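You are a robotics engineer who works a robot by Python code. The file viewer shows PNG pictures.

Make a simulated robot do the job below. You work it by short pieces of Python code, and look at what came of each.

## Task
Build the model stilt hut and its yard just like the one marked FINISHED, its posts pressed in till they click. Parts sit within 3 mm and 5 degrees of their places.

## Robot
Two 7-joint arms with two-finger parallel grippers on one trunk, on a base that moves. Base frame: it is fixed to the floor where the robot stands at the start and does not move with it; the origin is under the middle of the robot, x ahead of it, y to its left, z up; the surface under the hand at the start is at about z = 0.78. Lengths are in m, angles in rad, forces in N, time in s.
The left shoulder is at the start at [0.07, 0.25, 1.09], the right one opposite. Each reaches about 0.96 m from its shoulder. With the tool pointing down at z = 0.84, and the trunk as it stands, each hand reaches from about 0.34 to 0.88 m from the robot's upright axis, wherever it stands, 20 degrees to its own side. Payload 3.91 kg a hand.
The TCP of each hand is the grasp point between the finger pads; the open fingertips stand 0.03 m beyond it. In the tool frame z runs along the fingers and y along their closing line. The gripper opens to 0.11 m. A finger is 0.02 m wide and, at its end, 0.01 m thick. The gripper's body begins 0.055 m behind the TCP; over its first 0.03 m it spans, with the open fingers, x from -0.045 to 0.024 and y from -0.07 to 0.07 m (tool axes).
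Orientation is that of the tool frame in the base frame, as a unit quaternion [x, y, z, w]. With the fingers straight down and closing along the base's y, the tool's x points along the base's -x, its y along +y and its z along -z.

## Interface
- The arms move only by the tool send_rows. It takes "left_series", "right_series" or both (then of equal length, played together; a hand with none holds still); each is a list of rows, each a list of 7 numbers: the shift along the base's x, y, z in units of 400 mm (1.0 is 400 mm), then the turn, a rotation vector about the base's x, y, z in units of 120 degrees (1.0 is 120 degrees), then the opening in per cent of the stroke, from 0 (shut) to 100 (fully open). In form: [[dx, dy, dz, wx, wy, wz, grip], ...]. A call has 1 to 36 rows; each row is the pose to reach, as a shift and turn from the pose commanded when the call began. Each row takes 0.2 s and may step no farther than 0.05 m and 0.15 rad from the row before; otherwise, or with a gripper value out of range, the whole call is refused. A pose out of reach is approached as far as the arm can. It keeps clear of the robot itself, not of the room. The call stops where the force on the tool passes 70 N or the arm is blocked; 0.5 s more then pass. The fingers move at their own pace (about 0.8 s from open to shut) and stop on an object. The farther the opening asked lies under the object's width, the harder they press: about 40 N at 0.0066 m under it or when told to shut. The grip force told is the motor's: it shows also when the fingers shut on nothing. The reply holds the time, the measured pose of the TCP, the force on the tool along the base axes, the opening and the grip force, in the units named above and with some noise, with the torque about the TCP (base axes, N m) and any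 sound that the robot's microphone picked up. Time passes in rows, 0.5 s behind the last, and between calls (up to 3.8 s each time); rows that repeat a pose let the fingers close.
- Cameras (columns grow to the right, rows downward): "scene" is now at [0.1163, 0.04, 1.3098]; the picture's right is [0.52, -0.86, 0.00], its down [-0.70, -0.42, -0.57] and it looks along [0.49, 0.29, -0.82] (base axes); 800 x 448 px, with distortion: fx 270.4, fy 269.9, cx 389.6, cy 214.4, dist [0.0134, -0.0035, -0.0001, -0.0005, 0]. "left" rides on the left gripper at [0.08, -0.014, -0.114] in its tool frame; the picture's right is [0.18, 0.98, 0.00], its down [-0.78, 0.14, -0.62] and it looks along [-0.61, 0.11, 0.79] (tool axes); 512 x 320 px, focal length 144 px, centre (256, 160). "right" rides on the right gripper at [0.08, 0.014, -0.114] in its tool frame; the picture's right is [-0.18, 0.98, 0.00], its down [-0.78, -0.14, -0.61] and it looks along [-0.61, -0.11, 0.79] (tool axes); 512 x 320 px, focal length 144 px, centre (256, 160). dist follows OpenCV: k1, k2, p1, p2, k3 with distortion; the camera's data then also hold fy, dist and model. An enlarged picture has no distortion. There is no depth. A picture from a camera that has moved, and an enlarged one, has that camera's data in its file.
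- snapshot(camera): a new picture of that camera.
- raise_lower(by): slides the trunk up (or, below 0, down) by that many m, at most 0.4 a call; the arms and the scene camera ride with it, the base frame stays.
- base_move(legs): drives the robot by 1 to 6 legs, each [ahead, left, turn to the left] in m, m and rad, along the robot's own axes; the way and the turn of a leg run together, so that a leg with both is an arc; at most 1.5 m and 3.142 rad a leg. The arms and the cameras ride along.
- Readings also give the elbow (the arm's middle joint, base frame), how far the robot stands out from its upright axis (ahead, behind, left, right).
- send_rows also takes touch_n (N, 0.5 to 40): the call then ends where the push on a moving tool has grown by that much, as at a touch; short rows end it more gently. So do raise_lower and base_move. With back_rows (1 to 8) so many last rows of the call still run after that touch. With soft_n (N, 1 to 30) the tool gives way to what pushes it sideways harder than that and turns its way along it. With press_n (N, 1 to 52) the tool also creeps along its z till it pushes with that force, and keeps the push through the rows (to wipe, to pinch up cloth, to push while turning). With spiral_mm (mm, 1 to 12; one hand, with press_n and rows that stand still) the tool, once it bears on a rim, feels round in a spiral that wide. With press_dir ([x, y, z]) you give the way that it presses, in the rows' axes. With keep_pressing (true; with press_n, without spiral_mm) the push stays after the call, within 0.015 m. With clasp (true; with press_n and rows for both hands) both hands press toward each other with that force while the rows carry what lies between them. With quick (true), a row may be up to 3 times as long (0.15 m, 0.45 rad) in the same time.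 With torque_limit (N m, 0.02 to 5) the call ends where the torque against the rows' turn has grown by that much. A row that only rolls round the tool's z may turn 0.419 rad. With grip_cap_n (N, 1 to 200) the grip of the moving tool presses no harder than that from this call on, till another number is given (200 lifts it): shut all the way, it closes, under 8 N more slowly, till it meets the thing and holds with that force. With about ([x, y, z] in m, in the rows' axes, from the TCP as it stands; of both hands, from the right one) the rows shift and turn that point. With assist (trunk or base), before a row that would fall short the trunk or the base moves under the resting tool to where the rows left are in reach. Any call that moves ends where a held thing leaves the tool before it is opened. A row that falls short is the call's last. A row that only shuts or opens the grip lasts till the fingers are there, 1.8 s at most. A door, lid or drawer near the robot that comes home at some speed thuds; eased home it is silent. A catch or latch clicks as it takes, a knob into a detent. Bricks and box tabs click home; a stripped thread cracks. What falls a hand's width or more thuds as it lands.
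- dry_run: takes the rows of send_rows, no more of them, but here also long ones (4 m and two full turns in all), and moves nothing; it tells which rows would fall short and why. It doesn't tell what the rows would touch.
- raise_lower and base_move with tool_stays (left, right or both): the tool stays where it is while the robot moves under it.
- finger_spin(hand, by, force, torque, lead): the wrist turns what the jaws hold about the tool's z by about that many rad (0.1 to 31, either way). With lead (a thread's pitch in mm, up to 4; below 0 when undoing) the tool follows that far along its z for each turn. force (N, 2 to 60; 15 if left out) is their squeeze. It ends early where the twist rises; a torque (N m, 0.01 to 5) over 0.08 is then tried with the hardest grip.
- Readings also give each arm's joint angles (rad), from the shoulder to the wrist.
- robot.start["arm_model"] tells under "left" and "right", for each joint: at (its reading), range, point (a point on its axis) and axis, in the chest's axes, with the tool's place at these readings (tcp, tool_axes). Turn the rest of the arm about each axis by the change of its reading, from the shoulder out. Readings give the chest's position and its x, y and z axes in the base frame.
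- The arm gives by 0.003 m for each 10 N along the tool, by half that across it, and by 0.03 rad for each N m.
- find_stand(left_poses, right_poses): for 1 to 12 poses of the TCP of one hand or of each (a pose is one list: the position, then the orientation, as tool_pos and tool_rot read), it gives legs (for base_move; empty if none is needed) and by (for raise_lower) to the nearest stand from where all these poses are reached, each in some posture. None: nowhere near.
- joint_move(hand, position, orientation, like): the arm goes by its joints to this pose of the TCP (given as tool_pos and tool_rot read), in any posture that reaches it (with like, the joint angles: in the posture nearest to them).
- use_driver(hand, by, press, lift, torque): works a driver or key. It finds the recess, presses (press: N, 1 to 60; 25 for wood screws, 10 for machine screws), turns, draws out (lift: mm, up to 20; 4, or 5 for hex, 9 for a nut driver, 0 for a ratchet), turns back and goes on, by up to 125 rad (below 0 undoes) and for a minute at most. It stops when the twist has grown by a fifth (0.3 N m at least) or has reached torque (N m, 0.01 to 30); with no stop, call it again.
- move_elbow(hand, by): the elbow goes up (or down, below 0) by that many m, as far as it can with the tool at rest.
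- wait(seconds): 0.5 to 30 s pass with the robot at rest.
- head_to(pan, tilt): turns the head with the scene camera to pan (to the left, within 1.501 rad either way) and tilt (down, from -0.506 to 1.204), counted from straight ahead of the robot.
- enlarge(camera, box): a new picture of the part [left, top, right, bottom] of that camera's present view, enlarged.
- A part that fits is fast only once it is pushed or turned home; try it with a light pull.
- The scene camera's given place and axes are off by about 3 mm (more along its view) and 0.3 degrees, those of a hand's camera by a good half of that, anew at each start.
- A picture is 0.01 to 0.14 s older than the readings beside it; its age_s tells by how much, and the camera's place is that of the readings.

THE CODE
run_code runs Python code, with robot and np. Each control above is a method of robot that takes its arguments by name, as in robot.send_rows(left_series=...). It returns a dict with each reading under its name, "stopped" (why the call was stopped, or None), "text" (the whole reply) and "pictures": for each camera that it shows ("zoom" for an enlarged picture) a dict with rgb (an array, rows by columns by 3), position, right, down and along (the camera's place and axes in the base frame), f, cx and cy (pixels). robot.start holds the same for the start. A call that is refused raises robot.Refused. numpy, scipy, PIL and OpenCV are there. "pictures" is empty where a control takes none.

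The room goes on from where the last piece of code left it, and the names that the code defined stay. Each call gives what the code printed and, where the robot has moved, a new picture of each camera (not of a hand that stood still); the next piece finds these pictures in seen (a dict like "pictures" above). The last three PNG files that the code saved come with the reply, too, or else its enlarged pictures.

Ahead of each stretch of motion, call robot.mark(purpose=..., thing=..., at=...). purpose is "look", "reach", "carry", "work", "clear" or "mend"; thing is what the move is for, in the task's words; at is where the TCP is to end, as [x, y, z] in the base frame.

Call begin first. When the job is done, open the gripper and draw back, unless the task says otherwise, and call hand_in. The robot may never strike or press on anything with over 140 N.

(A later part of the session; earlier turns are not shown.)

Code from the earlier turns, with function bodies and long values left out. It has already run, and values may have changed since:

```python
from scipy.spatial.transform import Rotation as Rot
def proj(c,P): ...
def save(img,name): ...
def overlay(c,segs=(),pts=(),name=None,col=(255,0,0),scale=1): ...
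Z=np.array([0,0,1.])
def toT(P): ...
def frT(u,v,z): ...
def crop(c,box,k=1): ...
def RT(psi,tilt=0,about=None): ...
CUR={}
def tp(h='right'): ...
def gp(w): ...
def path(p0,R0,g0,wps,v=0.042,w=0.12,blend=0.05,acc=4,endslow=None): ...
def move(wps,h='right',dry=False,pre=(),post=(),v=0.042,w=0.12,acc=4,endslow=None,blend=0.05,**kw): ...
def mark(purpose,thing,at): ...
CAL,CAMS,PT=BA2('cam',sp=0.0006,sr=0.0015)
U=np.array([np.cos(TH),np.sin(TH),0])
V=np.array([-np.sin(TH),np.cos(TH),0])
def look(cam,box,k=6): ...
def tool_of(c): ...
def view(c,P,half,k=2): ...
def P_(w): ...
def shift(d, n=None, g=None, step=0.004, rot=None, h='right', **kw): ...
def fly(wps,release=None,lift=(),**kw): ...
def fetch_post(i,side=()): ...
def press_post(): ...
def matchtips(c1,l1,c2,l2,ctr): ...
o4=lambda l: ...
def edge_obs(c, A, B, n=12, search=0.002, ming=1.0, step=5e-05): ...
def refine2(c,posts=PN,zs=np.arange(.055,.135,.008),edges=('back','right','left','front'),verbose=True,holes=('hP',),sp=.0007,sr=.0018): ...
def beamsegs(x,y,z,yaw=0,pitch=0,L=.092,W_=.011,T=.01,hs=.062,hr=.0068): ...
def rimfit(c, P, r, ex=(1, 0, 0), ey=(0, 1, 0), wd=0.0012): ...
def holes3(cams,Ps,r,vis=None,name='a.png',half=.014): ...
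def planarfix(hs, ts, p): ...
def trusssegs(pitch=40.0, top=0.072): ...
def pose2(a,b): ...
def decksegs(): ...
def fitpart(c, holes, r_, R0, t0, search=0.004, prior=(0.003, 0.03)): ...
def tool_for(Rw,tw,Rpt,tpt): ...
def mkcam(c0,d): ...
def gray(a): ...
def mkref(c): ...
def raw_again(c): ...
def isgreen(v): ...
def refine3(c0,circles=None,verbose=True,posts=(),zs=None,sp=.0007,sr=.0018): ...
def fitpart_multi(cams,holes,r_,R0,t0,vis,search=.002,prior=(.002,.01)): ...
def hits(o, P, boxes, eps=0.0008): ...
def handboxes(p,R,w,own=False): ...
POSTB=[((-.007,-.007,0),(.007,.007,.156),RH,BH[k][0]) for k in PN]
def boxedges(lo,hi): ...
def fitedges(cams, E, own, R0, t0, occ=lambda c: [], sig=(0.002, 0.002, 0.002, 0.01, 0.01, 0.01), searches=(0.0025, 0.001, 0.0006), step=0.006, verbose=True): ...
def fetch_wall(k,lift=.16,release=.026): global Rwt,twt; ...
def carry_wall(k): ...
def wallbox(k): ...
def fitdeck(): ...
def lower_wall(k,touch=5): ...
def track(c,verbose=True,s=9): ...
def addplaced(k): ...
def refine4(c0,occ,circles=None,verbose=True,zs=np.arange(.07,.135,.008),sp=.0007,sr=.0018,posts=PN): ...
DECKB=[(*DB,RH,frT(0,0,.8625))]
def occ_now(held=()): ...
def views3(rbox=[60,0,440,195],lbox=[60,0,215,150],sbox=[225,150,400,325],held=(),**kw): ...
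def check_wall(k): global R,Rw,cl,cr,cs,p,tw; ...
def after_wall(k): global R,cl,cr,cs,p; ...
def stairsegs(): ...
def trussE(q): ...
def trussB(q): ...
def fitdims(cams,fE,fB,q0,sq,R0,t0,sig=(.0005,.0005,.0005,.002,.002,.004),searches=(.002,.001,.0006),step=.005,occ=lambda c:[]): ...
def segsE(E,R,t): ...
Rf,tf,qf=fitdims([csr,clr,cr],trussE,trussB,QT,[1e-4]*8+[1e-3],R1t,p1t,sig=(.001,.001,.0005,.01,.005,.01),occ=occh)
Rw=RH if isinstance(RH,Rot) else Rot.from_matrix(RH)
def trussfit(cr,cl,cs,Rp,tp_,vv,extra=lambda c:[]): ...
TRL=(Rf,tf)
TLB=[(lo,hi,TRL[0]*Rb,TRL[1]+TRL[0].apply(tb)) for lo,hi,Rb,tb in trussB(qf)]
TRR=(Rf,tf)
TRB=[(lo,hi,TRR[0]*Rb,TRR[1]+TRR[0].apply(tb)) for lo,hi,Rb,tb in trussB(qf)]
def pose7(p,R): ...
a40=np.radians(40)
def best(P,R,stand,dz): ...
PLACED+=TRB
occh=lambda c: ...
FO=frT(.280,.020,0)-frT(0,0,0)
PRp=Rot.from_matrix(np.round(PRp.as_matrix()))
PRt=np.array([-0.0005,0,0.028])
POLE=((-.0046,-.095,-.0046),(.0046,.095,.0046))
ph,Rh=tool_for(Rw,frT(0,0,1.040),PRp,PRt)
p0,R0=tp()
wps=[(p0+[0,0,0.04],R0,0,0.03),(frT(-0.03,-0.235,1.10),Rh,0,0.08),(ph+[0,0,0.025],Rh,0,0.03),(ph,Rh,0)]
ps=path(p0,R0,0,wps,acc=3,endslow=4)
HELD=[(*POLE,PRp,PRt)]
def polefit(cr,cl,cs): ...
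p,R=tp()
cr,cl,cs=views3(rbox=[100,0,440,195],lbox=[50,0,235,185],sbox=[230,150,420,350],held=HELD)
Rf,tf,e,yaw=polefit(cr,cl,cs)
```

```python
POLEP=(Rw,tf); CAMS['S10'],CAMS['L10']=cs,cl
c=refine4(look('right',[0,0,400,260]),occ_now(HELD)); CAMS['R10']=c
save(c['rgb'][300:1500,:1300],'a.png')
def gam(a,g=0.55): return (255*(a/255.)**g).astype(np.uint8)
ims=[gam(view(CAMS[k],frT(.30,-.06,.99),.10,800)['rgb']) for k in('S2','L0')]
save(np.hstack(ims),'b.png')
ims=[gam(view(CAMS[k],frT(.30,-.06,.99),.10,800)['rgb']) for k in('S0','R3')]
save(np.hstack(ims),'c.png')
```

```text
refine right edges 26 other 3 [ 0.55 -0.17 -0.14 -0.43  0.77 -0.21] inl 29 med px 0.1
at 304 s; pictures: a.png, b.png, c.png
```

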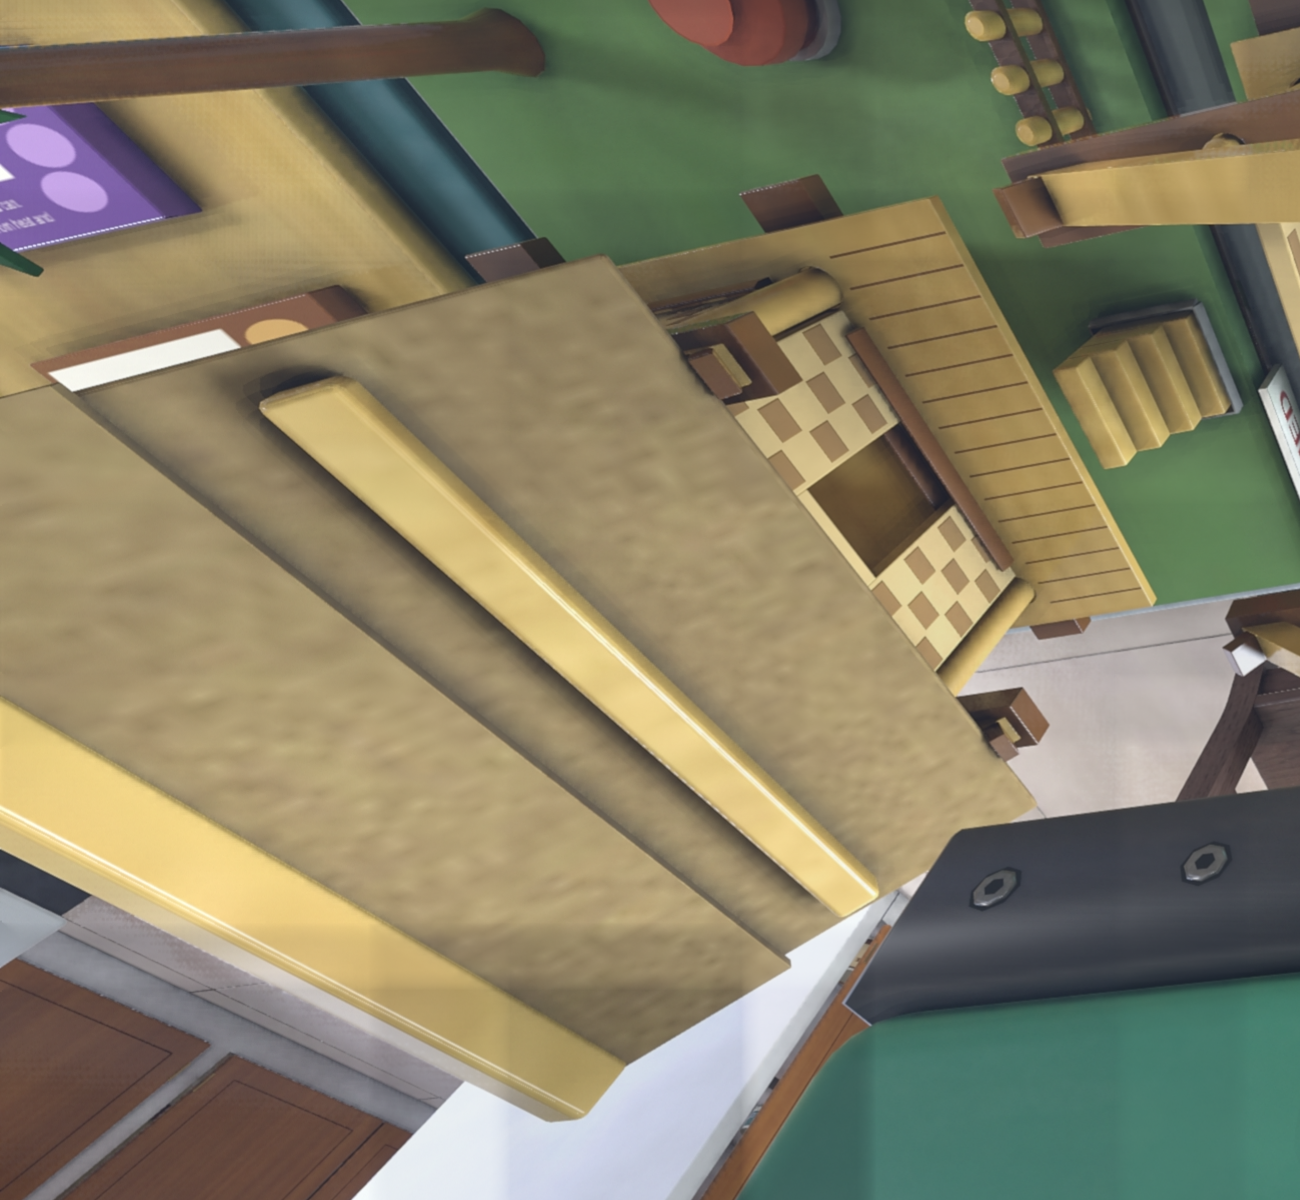

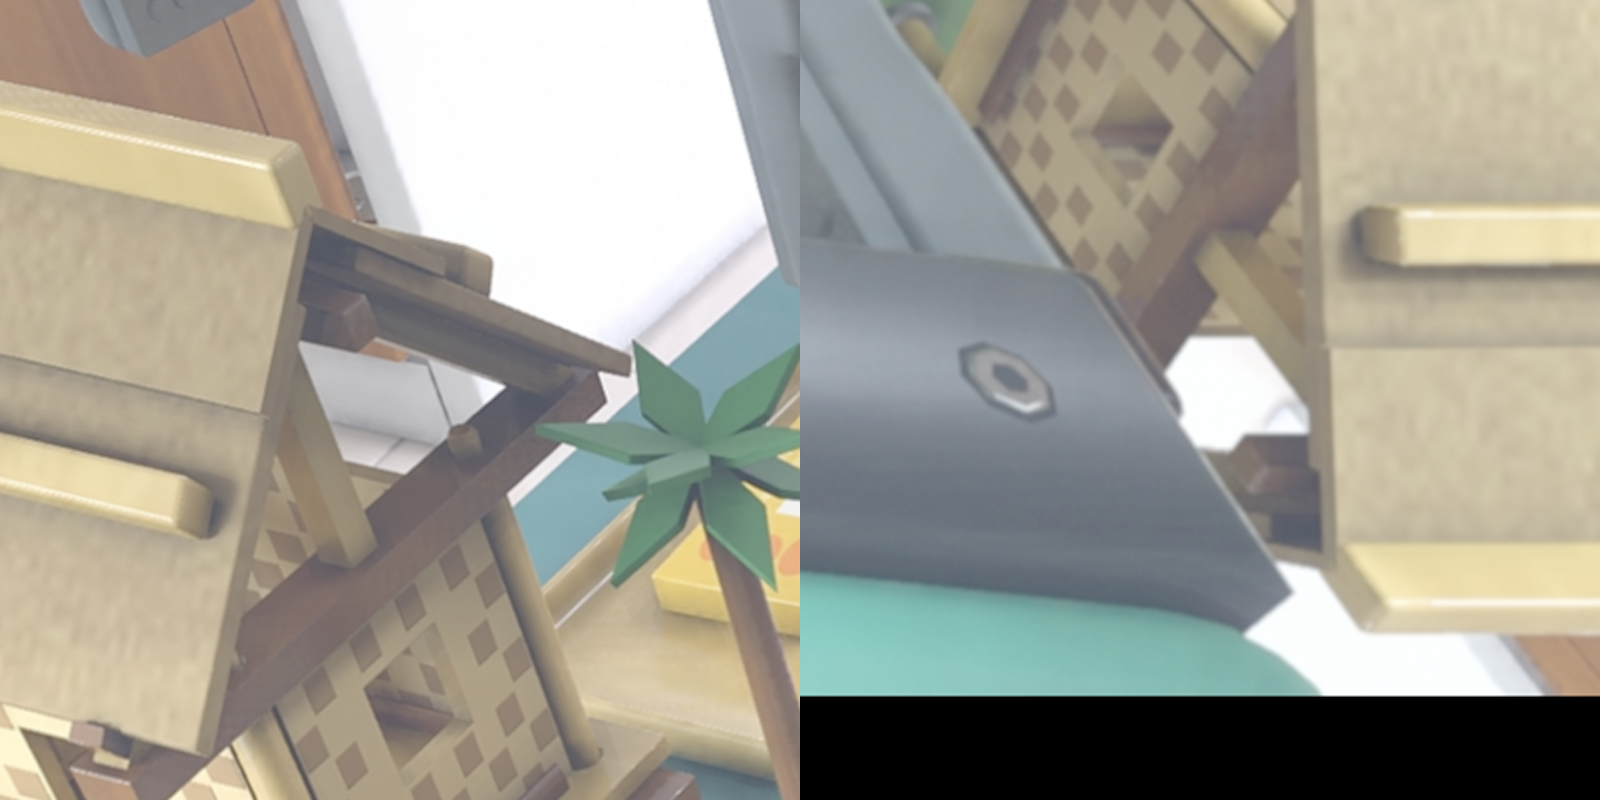

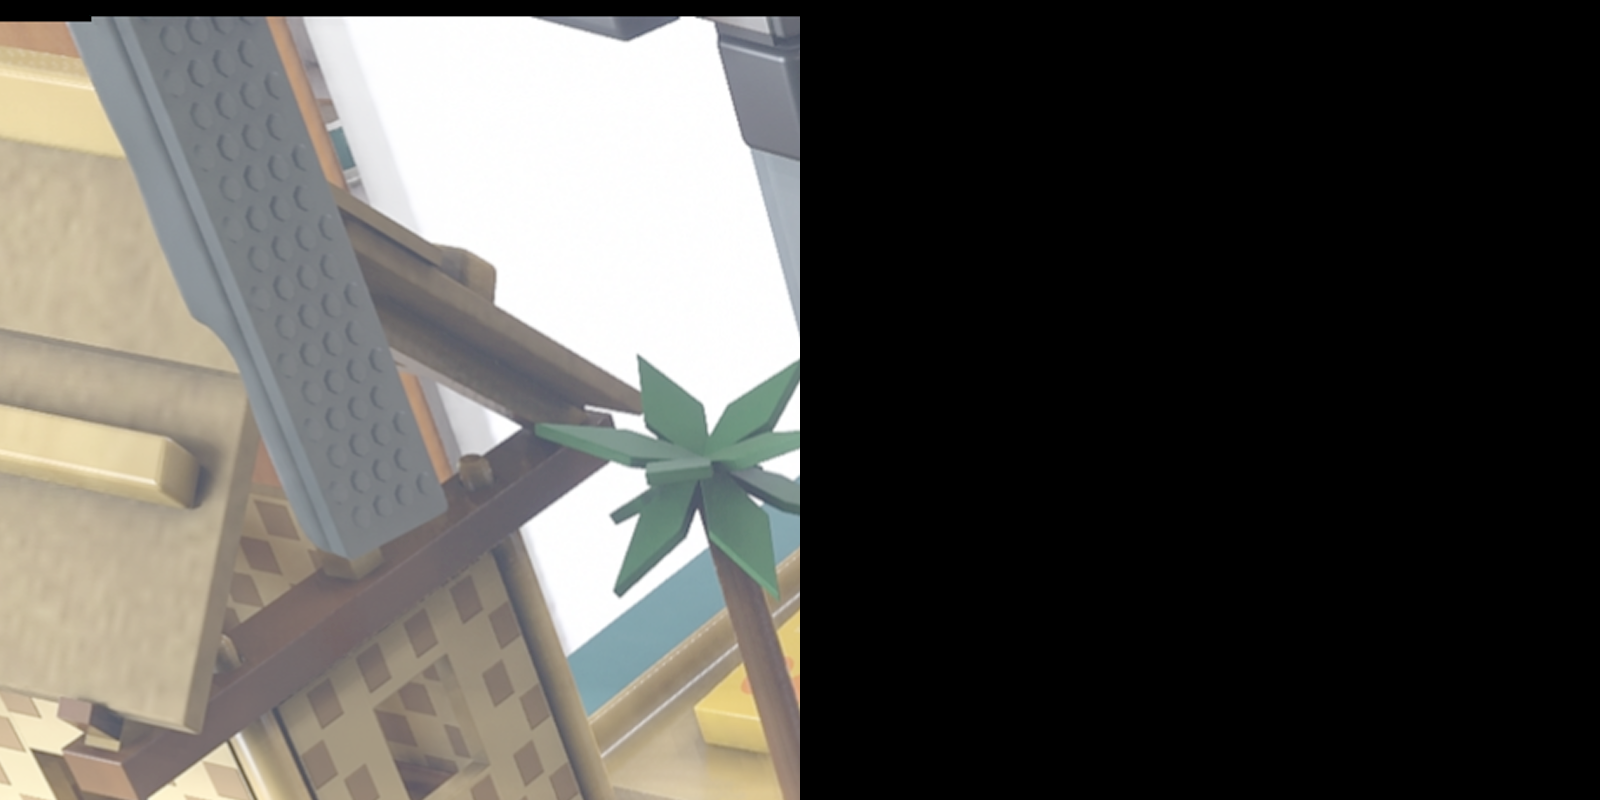

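```python
def panE(q):
    hx,hy,t,bx,by,bh,bo=q
    return boxedges((-hx,-hy,-t),(hx,hy,0))+boxedges((bo-bx,-by,0),(bo+bx,by,bh))
def panB(q):
    hx,hy,t,bx,by,bh,bo=q
    return [((-hx,-hy,-t),(hx,hy,0),Rot.identity(),np.zeros(3)),((bo-bx,-by,0),(bo+bx,by,bh),Rot.identity(),np.zeros(3))]
q0=[.053,.090,.005,.006,.082,.011,0]; sq=[1e-3]*7
def occ_at(c):
    p,R=c['tool']['right']; return handboxes(p,R,.01,c['cam']=='right')
cA=[CAMS[k] for k in('S4','S6','R5','R7','R8','R9','L4','L2')]
RA,tA,qA=fitdims(cA,panE,panB,q0,sq,Rw,frT(-.0515,-.2967,.790),sig=(.002,.002,.001,.002,.002,.02),searches=(.003,.0015,.0007),occ=occ_at)
print('A',P_(tA),(Rw.inv()*RA).as_euler('ZYX',degrees=True))
cB=[CAMS[k] for k in('S4','S6','S2','R4raw','R8','L2','L0')]
RB,tB,qB=fitdims(cB,panE,panB,qA,sq,Rw*Rot.from_euler('z',18.7,degrees=True),frT(.269,-.4312,.790),sig=(.002,.002,.001,.002,.002,.02),searches=(.003,.0015,.0007),occ=occ_at)
print('B',P_(tB),(Rw.inv()*RB).as_euler('ZYX',degrees=True))
save(np.hstack([overlay(view(CAMS['S4'],tA,.11,700),segsE(panE(qA),RA,tA)),overlay(view(CAMS['R7'],tA,.12,700),segsE(panE(qA),RA,tA))]),'a.png')
save(overlay(crop(CAMS['R9'],[100,700,850,1185],2),segsE(panE(qA),RA,tA)),'b.png')
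save(np.hstack([overlay(view(CAMS['S4'],tB,.11,700),segsE(panE(qB),RB,tB)),overlay(view(CAMS['R4raw'],tB,.12,700),segsE(panE(qB),RB,tB))]),'c.png')
```

```text
fit [-0.28 -0.14  0.66  0.43 -1.05  0.52] dims [52.81 89.79  5.05  5.93 81.75  9.97  0.22] [(253, 217), (253, 218), (239, 202), (240, 202), (243, 227), (105, 30), (200, 156), (216, 215)]
A (np.float64(-51.8), np.float64(-296.8), np.float64(790.7)) [ 0.03   -0.06    0.0245]
fit [-0.43 -0.06  0.24 -0.51 -4.68  0.57] dims [52.67 89.88  4.6   5.83 81.71  8.72  1.23] [(258, 253), (276, 271), (251, 249), (196, 138), (273, 251), (276, 266), (276, 272)]
B (np.float64(268.6), np.float64(-431.4), np.float64(790.2)) [18.7326 -0.2683 -0.0291]
at 304 s; pictures: a.png, b.png, c.png
```

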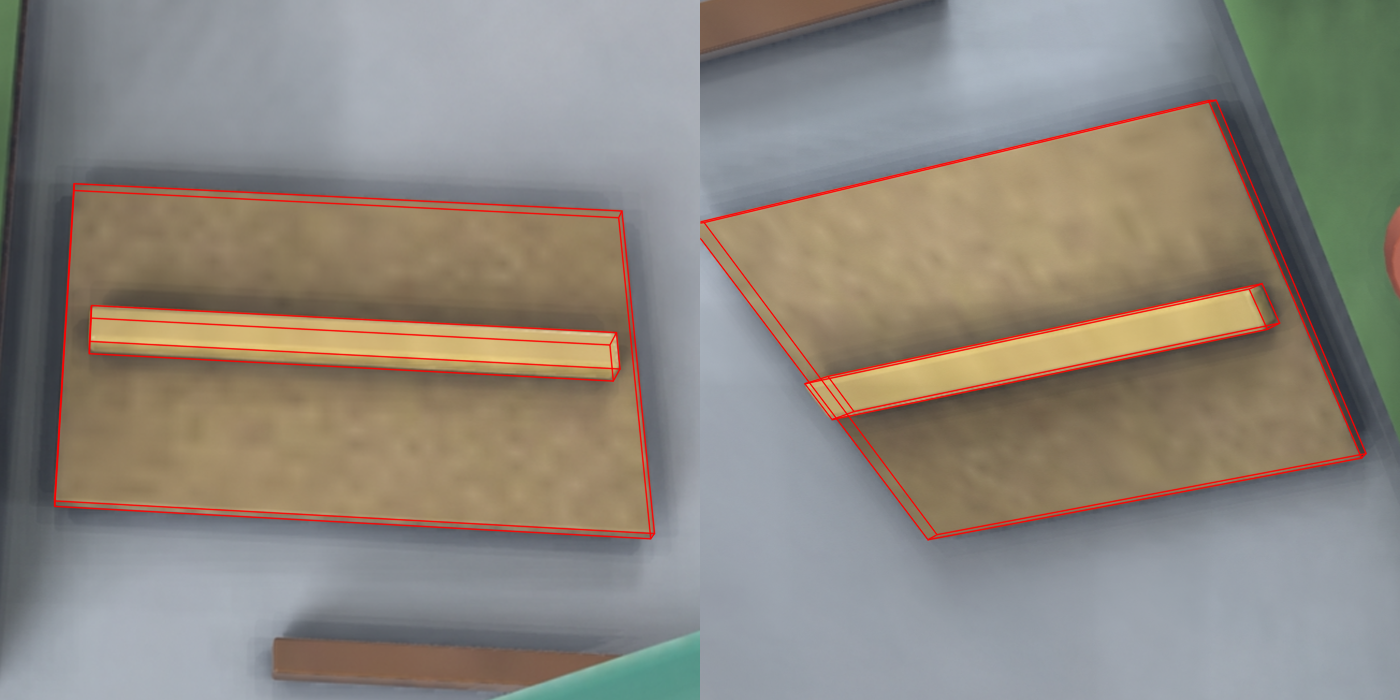

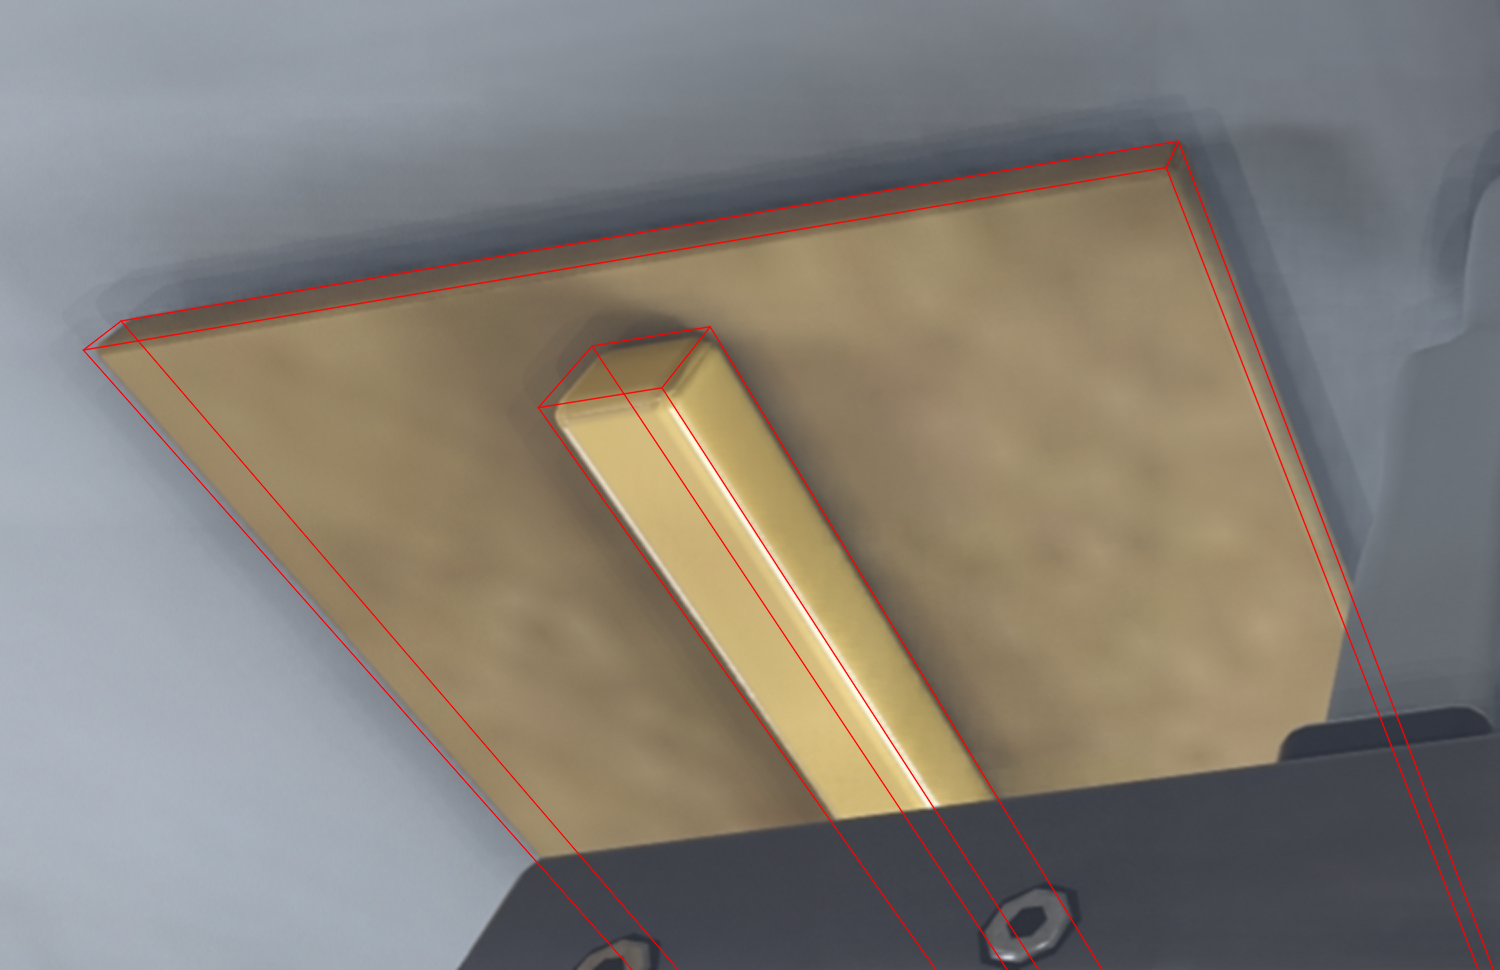

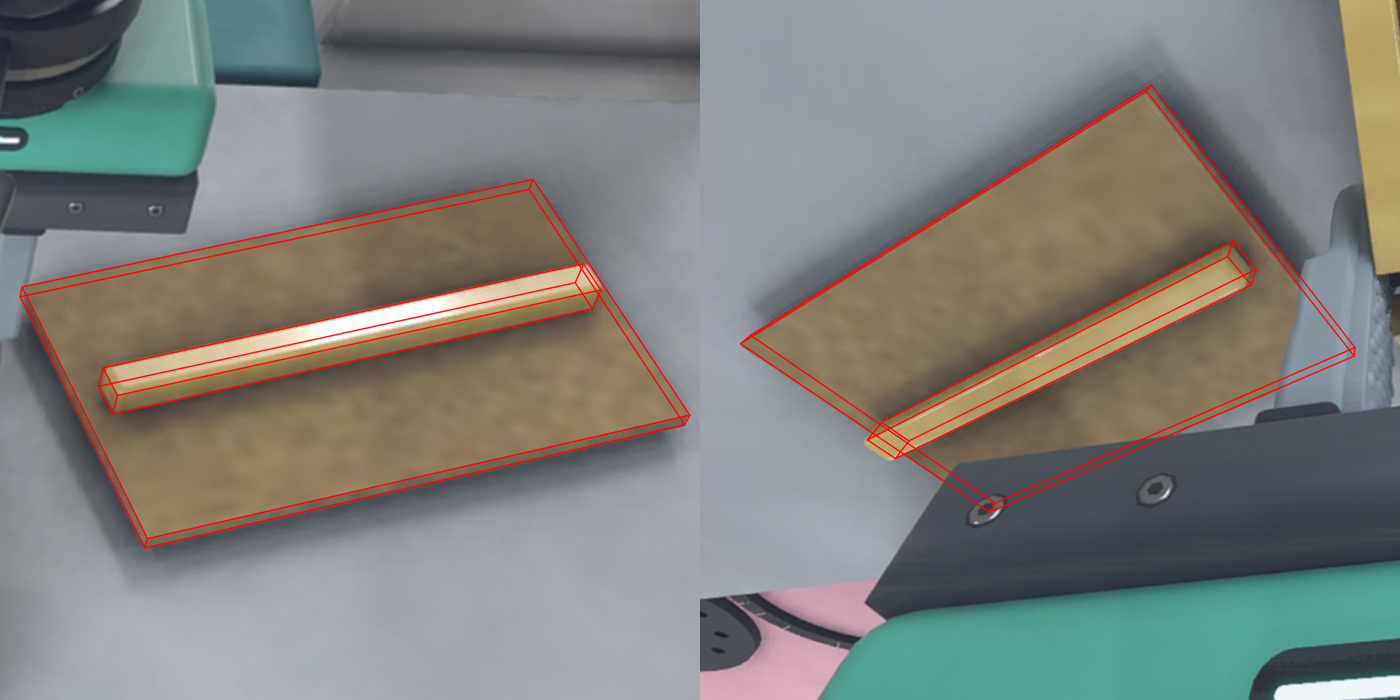

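```python
QP=[.0528,.0898,.005,.0058,.0817,.011,0]
def panpose(side,gap=0.0,lift=0.0,v=0.):
    # side -1 front, +1 back; lower edge 'gap' up-slope from the stop
    R=Rot.from_rotvec(V*a40*side)*Rw
    dn=side*np.cos(a40)*U-np.sin(a40)*Z; n=R.apply([0,0,1])
    low=frT(side*.090,v,.955+.0743-.839*(.090-.0074))
    return R,low-dn*(.053+gap)+n*(.005+lift)
R0_,t0_=panpose(-1); print(P_(t0_))
slab=lambda q:boxedges((-q[0],-q[1],-q[2]),(q[0],q[1],0))
capocc=lambda c:[((.012,-.1,-.001),(.07,.1,.02),R0_,t0_+FO)]+occ_at(c)
cF=[CAMS[k] for k in('S4','S6','S2','S9','R10','L4','L2','L0','L9')]
RF,tF,q=fitdims(cF,panE,panB,QP,[2e-4,2e-4,2e-4,3e-4,3e-4,1e-3,1e-3],R0_,t0_+FO,sig=(.002,.002,.001,.01,.01,.01),searches=(.003,.0015,.0007),occ=capocc)
print('finished front panel rel. hut',P_(tF-FO),((R0_.inv()*RF).as_rotvec()*1e3).round(1))
save(np.vstack([np.hstack([overlay(view(CAMS[k],tF,.12,700),segsE(panE(q),RF,tF)) for k in ks]) for ks in(('S4','S2'),('R10','L2'))]),'a.png')
```

```text
(np.float64(-52.6), np.float64(-0.0), np.float64(997.9))
fit [  1.95  -0.07  -0.17  -0.29 -13.58  -0.25] dims [53.82 89.75  0.14  5.65 81.55 10.   -0.35] [(230, 214), (230, 190), (226, 210), (230, 227), (181, 126), (172, 127), (220, 206), (225, 177), (170, 141)]
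finished front panel rel. hut (np.float64(-51.0), np.float64(-0.1), np.float64(999.0)) [ -0.3 -13.6  -0.3]
at 304 s; pictures: a.png
```

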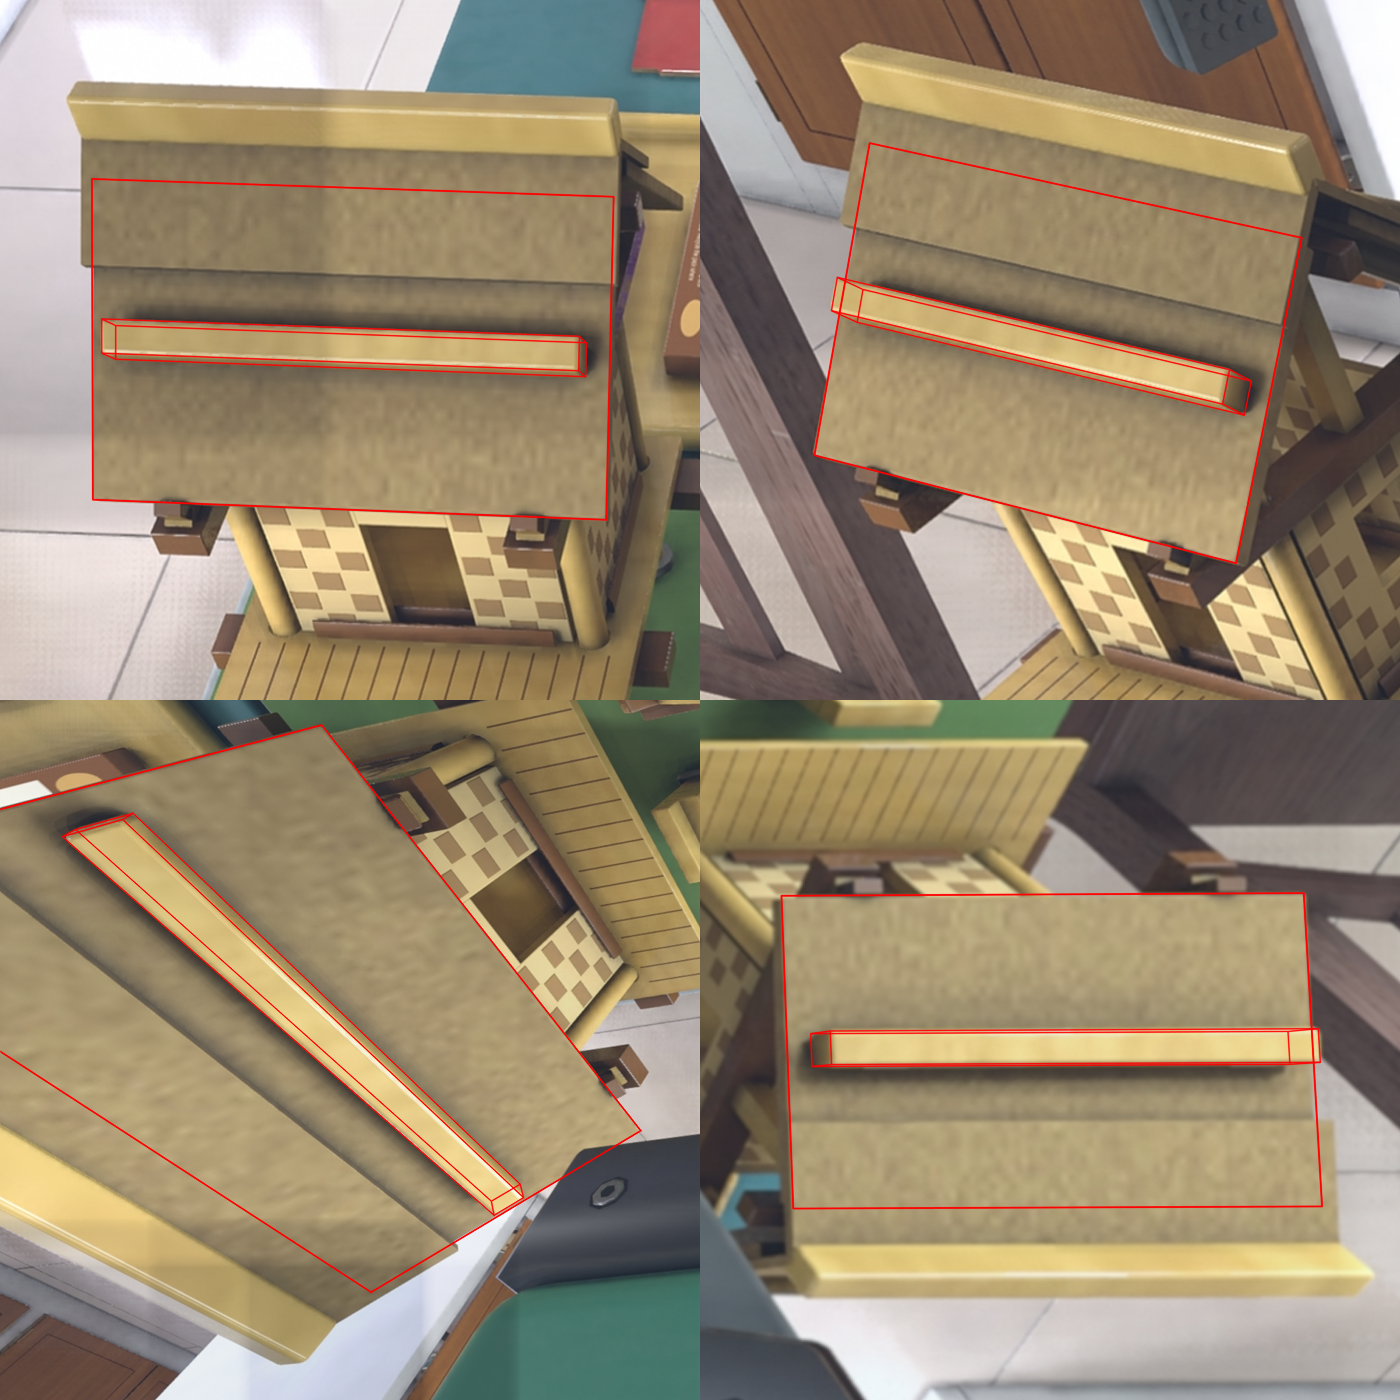

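```python
PLACED+=[(*POLE,Rw,POLEP[1])]
p0,R0=tp(); gA=frT(-0.0517,-0.2968,0.8227); Rg=RT(90); w=gp(0.036)
wps=[(frT(0,-0.003,1.105),R0,w,0.025),(frT(-0.035,-0.23,1.09),Rg,w,0.09),(gA+[0,0,.09],Rg,w,.05),(gA,Rg,w)]
ps=path(p0+[0,0,0.03],R0,w,wps,acc=3,endslow=4); print([tuple(round(float(x)) for x in P_(p[0])) for p in ps])
mark('reach','roof panel',gA)
r=fly(wps,release=0.030,lift=(0.01,0.03),post=[(gA,Rg,0)],endslow=4)
cr=look('right',[60,0,440,200]); cs=refine4(look('scene',[240,130,500,350]),occ_now(),sp=.0005,sr=.001); cl=refine4(look('left',[50,0,235,185]),occ_now())
save(cr['rgb'],'a.png'); save(cs['rgb'],'b.png')
```

```text
[(0, -4, 1092), (-4, -26, 1103), (-10, -66, 1101), (-16, -106, 1098), (-22, -146, 1095), (-28, -185, 1087), (-34, -220, 1067), (-40, -246, 1037), (-43, -264, 1000), (-47, -278, 962), (-50, -290, 924), (-52, -296, 884), (-52, -297, 853), (-52, -297, 833), (-52, -297, 823)]
18 rows: every row is in reach
t 309.1 stopped None | T [ -53.8 -298.   823.4] psi 90.39 zdir [ 0.0036 -0.0074 -1.    ] | F [0.6, -0.5, 1.0] M [-0.04, 0.03, 0.03] w 0.0112 gf 39.9
   q [1.042, 0.714, -2.03, 1.998, 0.78, -1.101, 0.361] elbow [  44. -605. 1197.] ["right joints allow a turn about the tool's z of: [4.189, -3.665]"]
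refine scene edges 42 other 5 [-0.01  0.28 -0.4   0.2   0.17  0.03] inl 46 med px 0.09
refine left edges 21 other 4 [ 0.02 -0.3  -0.1  -0.22 -0.58 -1.09] inl 24 med px 0.18
at 309 s; pictures: scene, right, b.png
```

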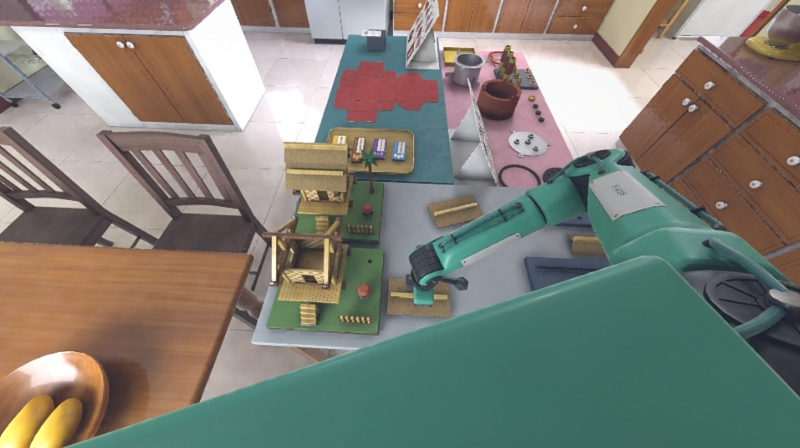

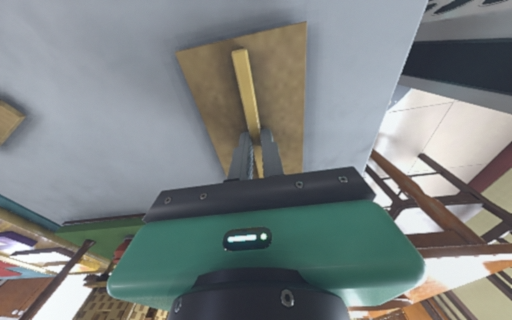

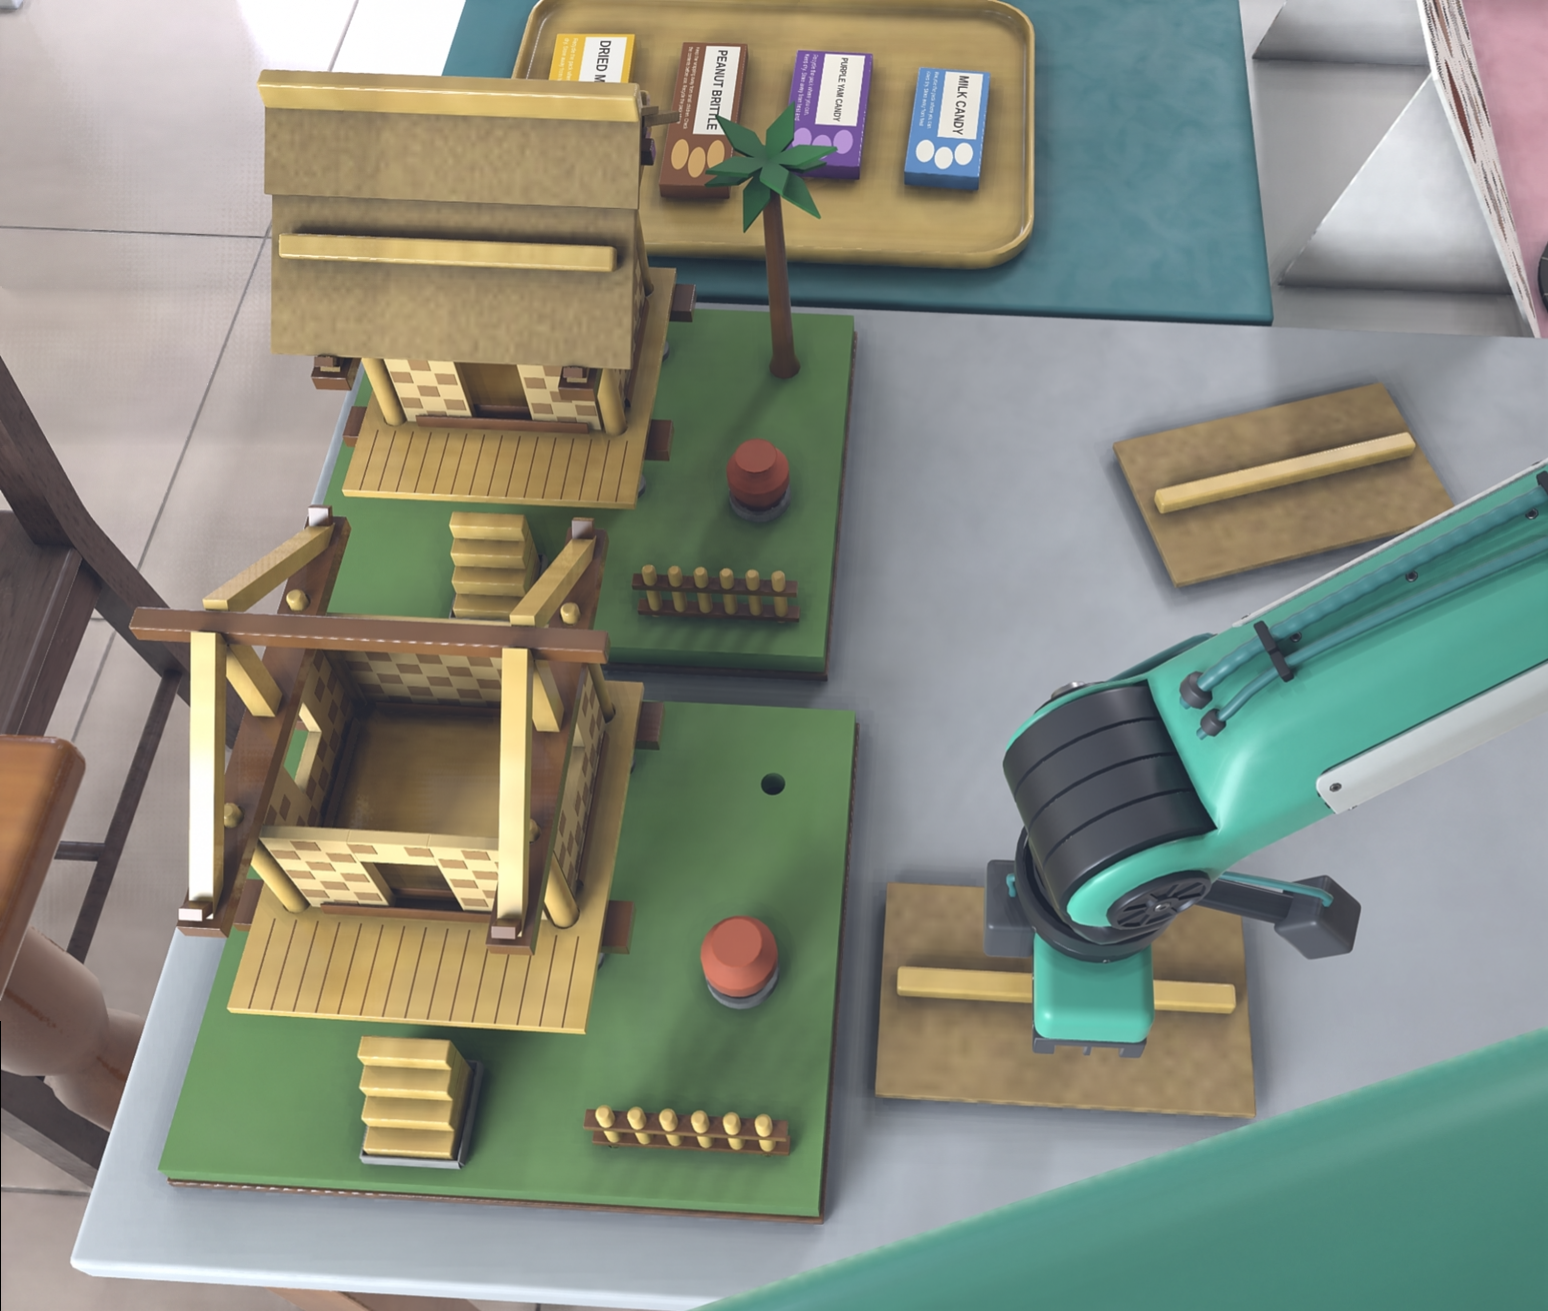

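```python
CAMS['S11'],CAMS['L11'],CAMS['R11']=cs,cl,cr
c=look('right',[0,80,180,320]); save(gam(c['rgb'],.7),'a.png')
def panfit(cams,R0_,t0_,sig=(.0015,.0015,.001,.005,.005,.01),extra=lambda c:[],searches=(.0025,.001,.0006)):
    p,R=tp(); occh=lambda c:handboxes(p,R,CUR['right_width'],c['cam']=='right')+extra(c)
    E=panE(QP)[:12]
    return fitedges(cams,E,[b[:2] for b in panB(QP)],R0_,t0_,occh,sig=sig,searches=searches,step=.005)
Rf,tf=panfit([cr,cs,cl],RA,tA)
pt,Rt_=tool_of(cr); ARp=Rt_.inv()*Rf; ARt=Rt_.inv().apply(tf-pt); print(P_(tf),(ARt*1e3).round(2),ARp.as_matrix().round(4))
save(overlay(cr,segsE(panE(QP),Rf,tf))[:,500:1700],'b.png')
print(proj(c,frT(.28,-.07,1.0)),c['rgb'].shape)
```

```text
edge fit [-1.23  0.51  0.5   4.29 14.01 -1.01] [(72, 59), (113, 66), (112, 91)]
(np.float64(-53.0), np.float64(-296.3), np.float64(791.2)) [-1.67 -0.54 32.28] [[ 0.007  -0.9999  0.0115]
 [-0.9998 -0.0072 -0.0169]
 [ 0.017  -0.0114 -0.9998]]
[  81.7203 2080.6569] (1422, 1067, 3)
at 309 s; pictures: a.png, b.png
```

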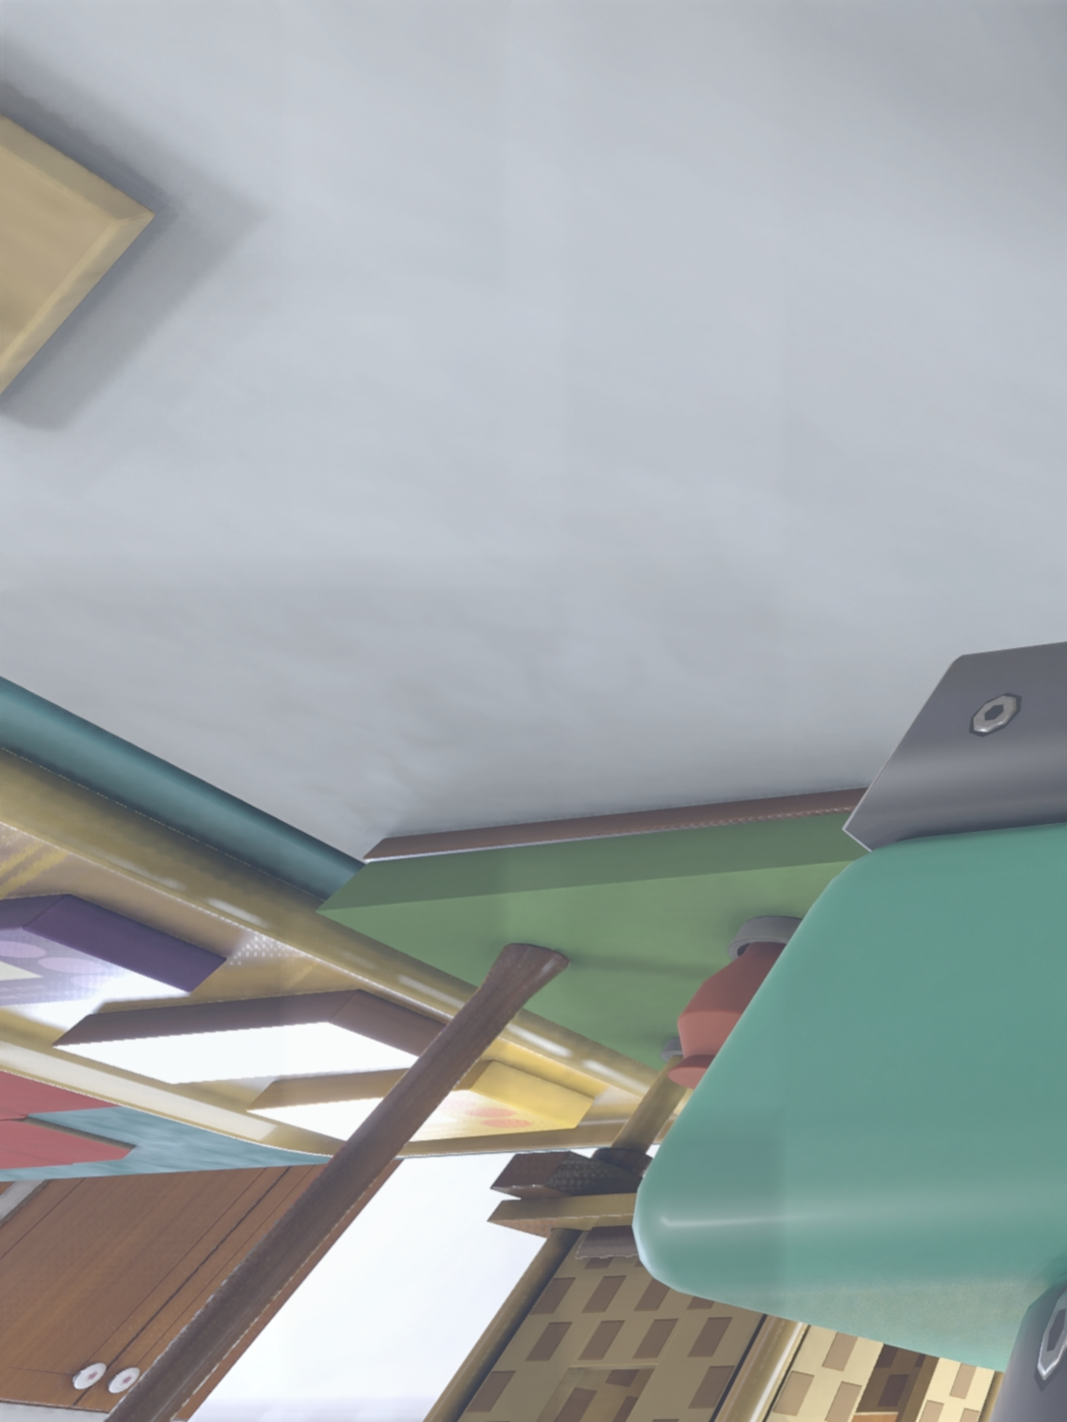

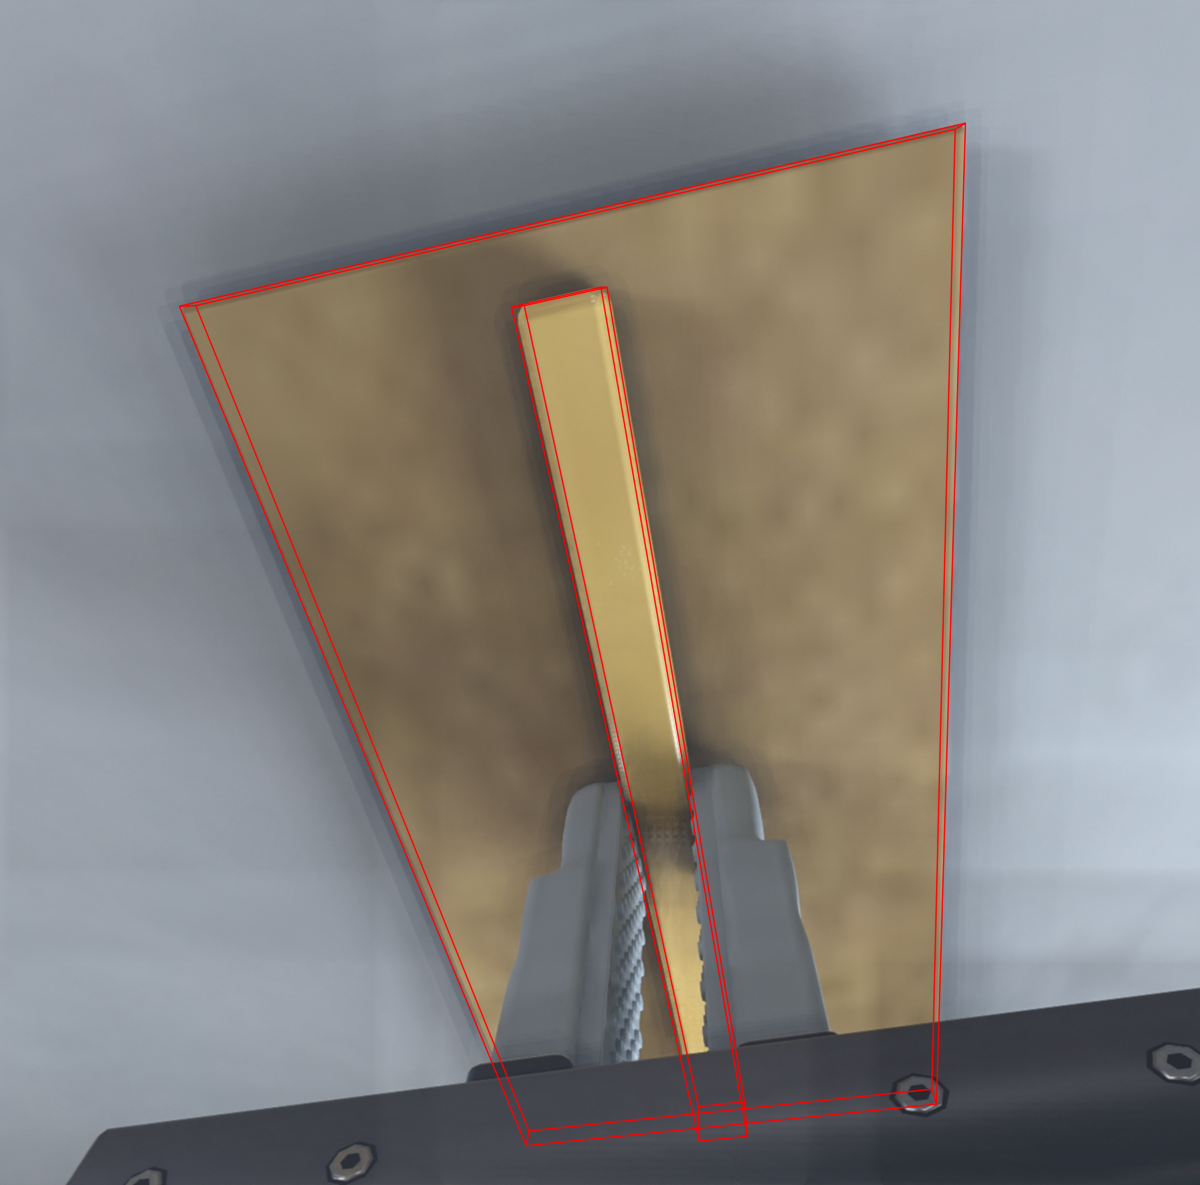

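```python
ARp=Rot.from_matrix(np.round(ARp.as_matrix())); ARt=np.array([-0.0016,-0.0003,0.0325])
Rt0,tt0=panpose(-1,gap=0.0035,lift=0.011)
ph,Rh=tool_for(Rt0,tt0,ARp,ARt); nF=Rt0.apply([0,0,1]); print(P_(ph))
p0,R0=tp()
wps=[(p0+[0,0,0.05],R0,0,0.04),(ph+0.035*nF-0.235*V,RT(90,-32,V),0,0.05),(ph+0.030*nF,Rh,0,0.03),(ph,Rh,0)]
ps=path(p0,R0,0,wps,acc=3,endslow=4)
def clearance(ps,Rp,t,boxes,obst,n=7):
    pts=np.array([A+(B-A)*f for b in boxes for A,B in boxedges(*b[:2]) for f in np.linspace(0,1,25)]); out=[]
    for p,R,g in ps:
        W=p+R.apply(t+Rp.apply(pts)); d=1
        for lo,hi,Rb,tb in obst:
            L=Rb.inv().apply(W-tb); d=min(d,np.linalg.norm(np.maximum(np.maximum(np.array(lo)-L,L-np.array(hi)),0),axis=1).min())
        out.append(round(d*1e3))
    return out
PB=[((-.053,-.09,-.010),(.053,.09,0))]
print([tuple(round(float(x)) for x in P_(p[0])) for p in ps]); print(clearance(ps,ARp,ARt,PB,PLACED+POSTB+DECKB))
move(wps,dry=True,acc=3,endslow=4);
```

```text
(np.float64(-78.1), np.float64(-1.6), np.float64(1033.3))
[(-54, -298, 837), (-55, -297, 863), (-61, -289, 901), (-70, -277, 938), (-79, -265, 974), (-88, -253, 1011), (-97, -236, 1045), (-100, -200, 1059), (-100, -160, 1059), (-99, -121, 1058), (-98, -81, 1058), (-98, -42, 1057), (-95, -13, 1053), (-84, -3, 1041), (-78, -2, 1033)]
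[137, 128, 117, 108, 97, 71, 56, 42, 34, 34, 35, 35, 31, 15, 6]
15 rows: every row is in reach
at 309 s; pictures: scene
```

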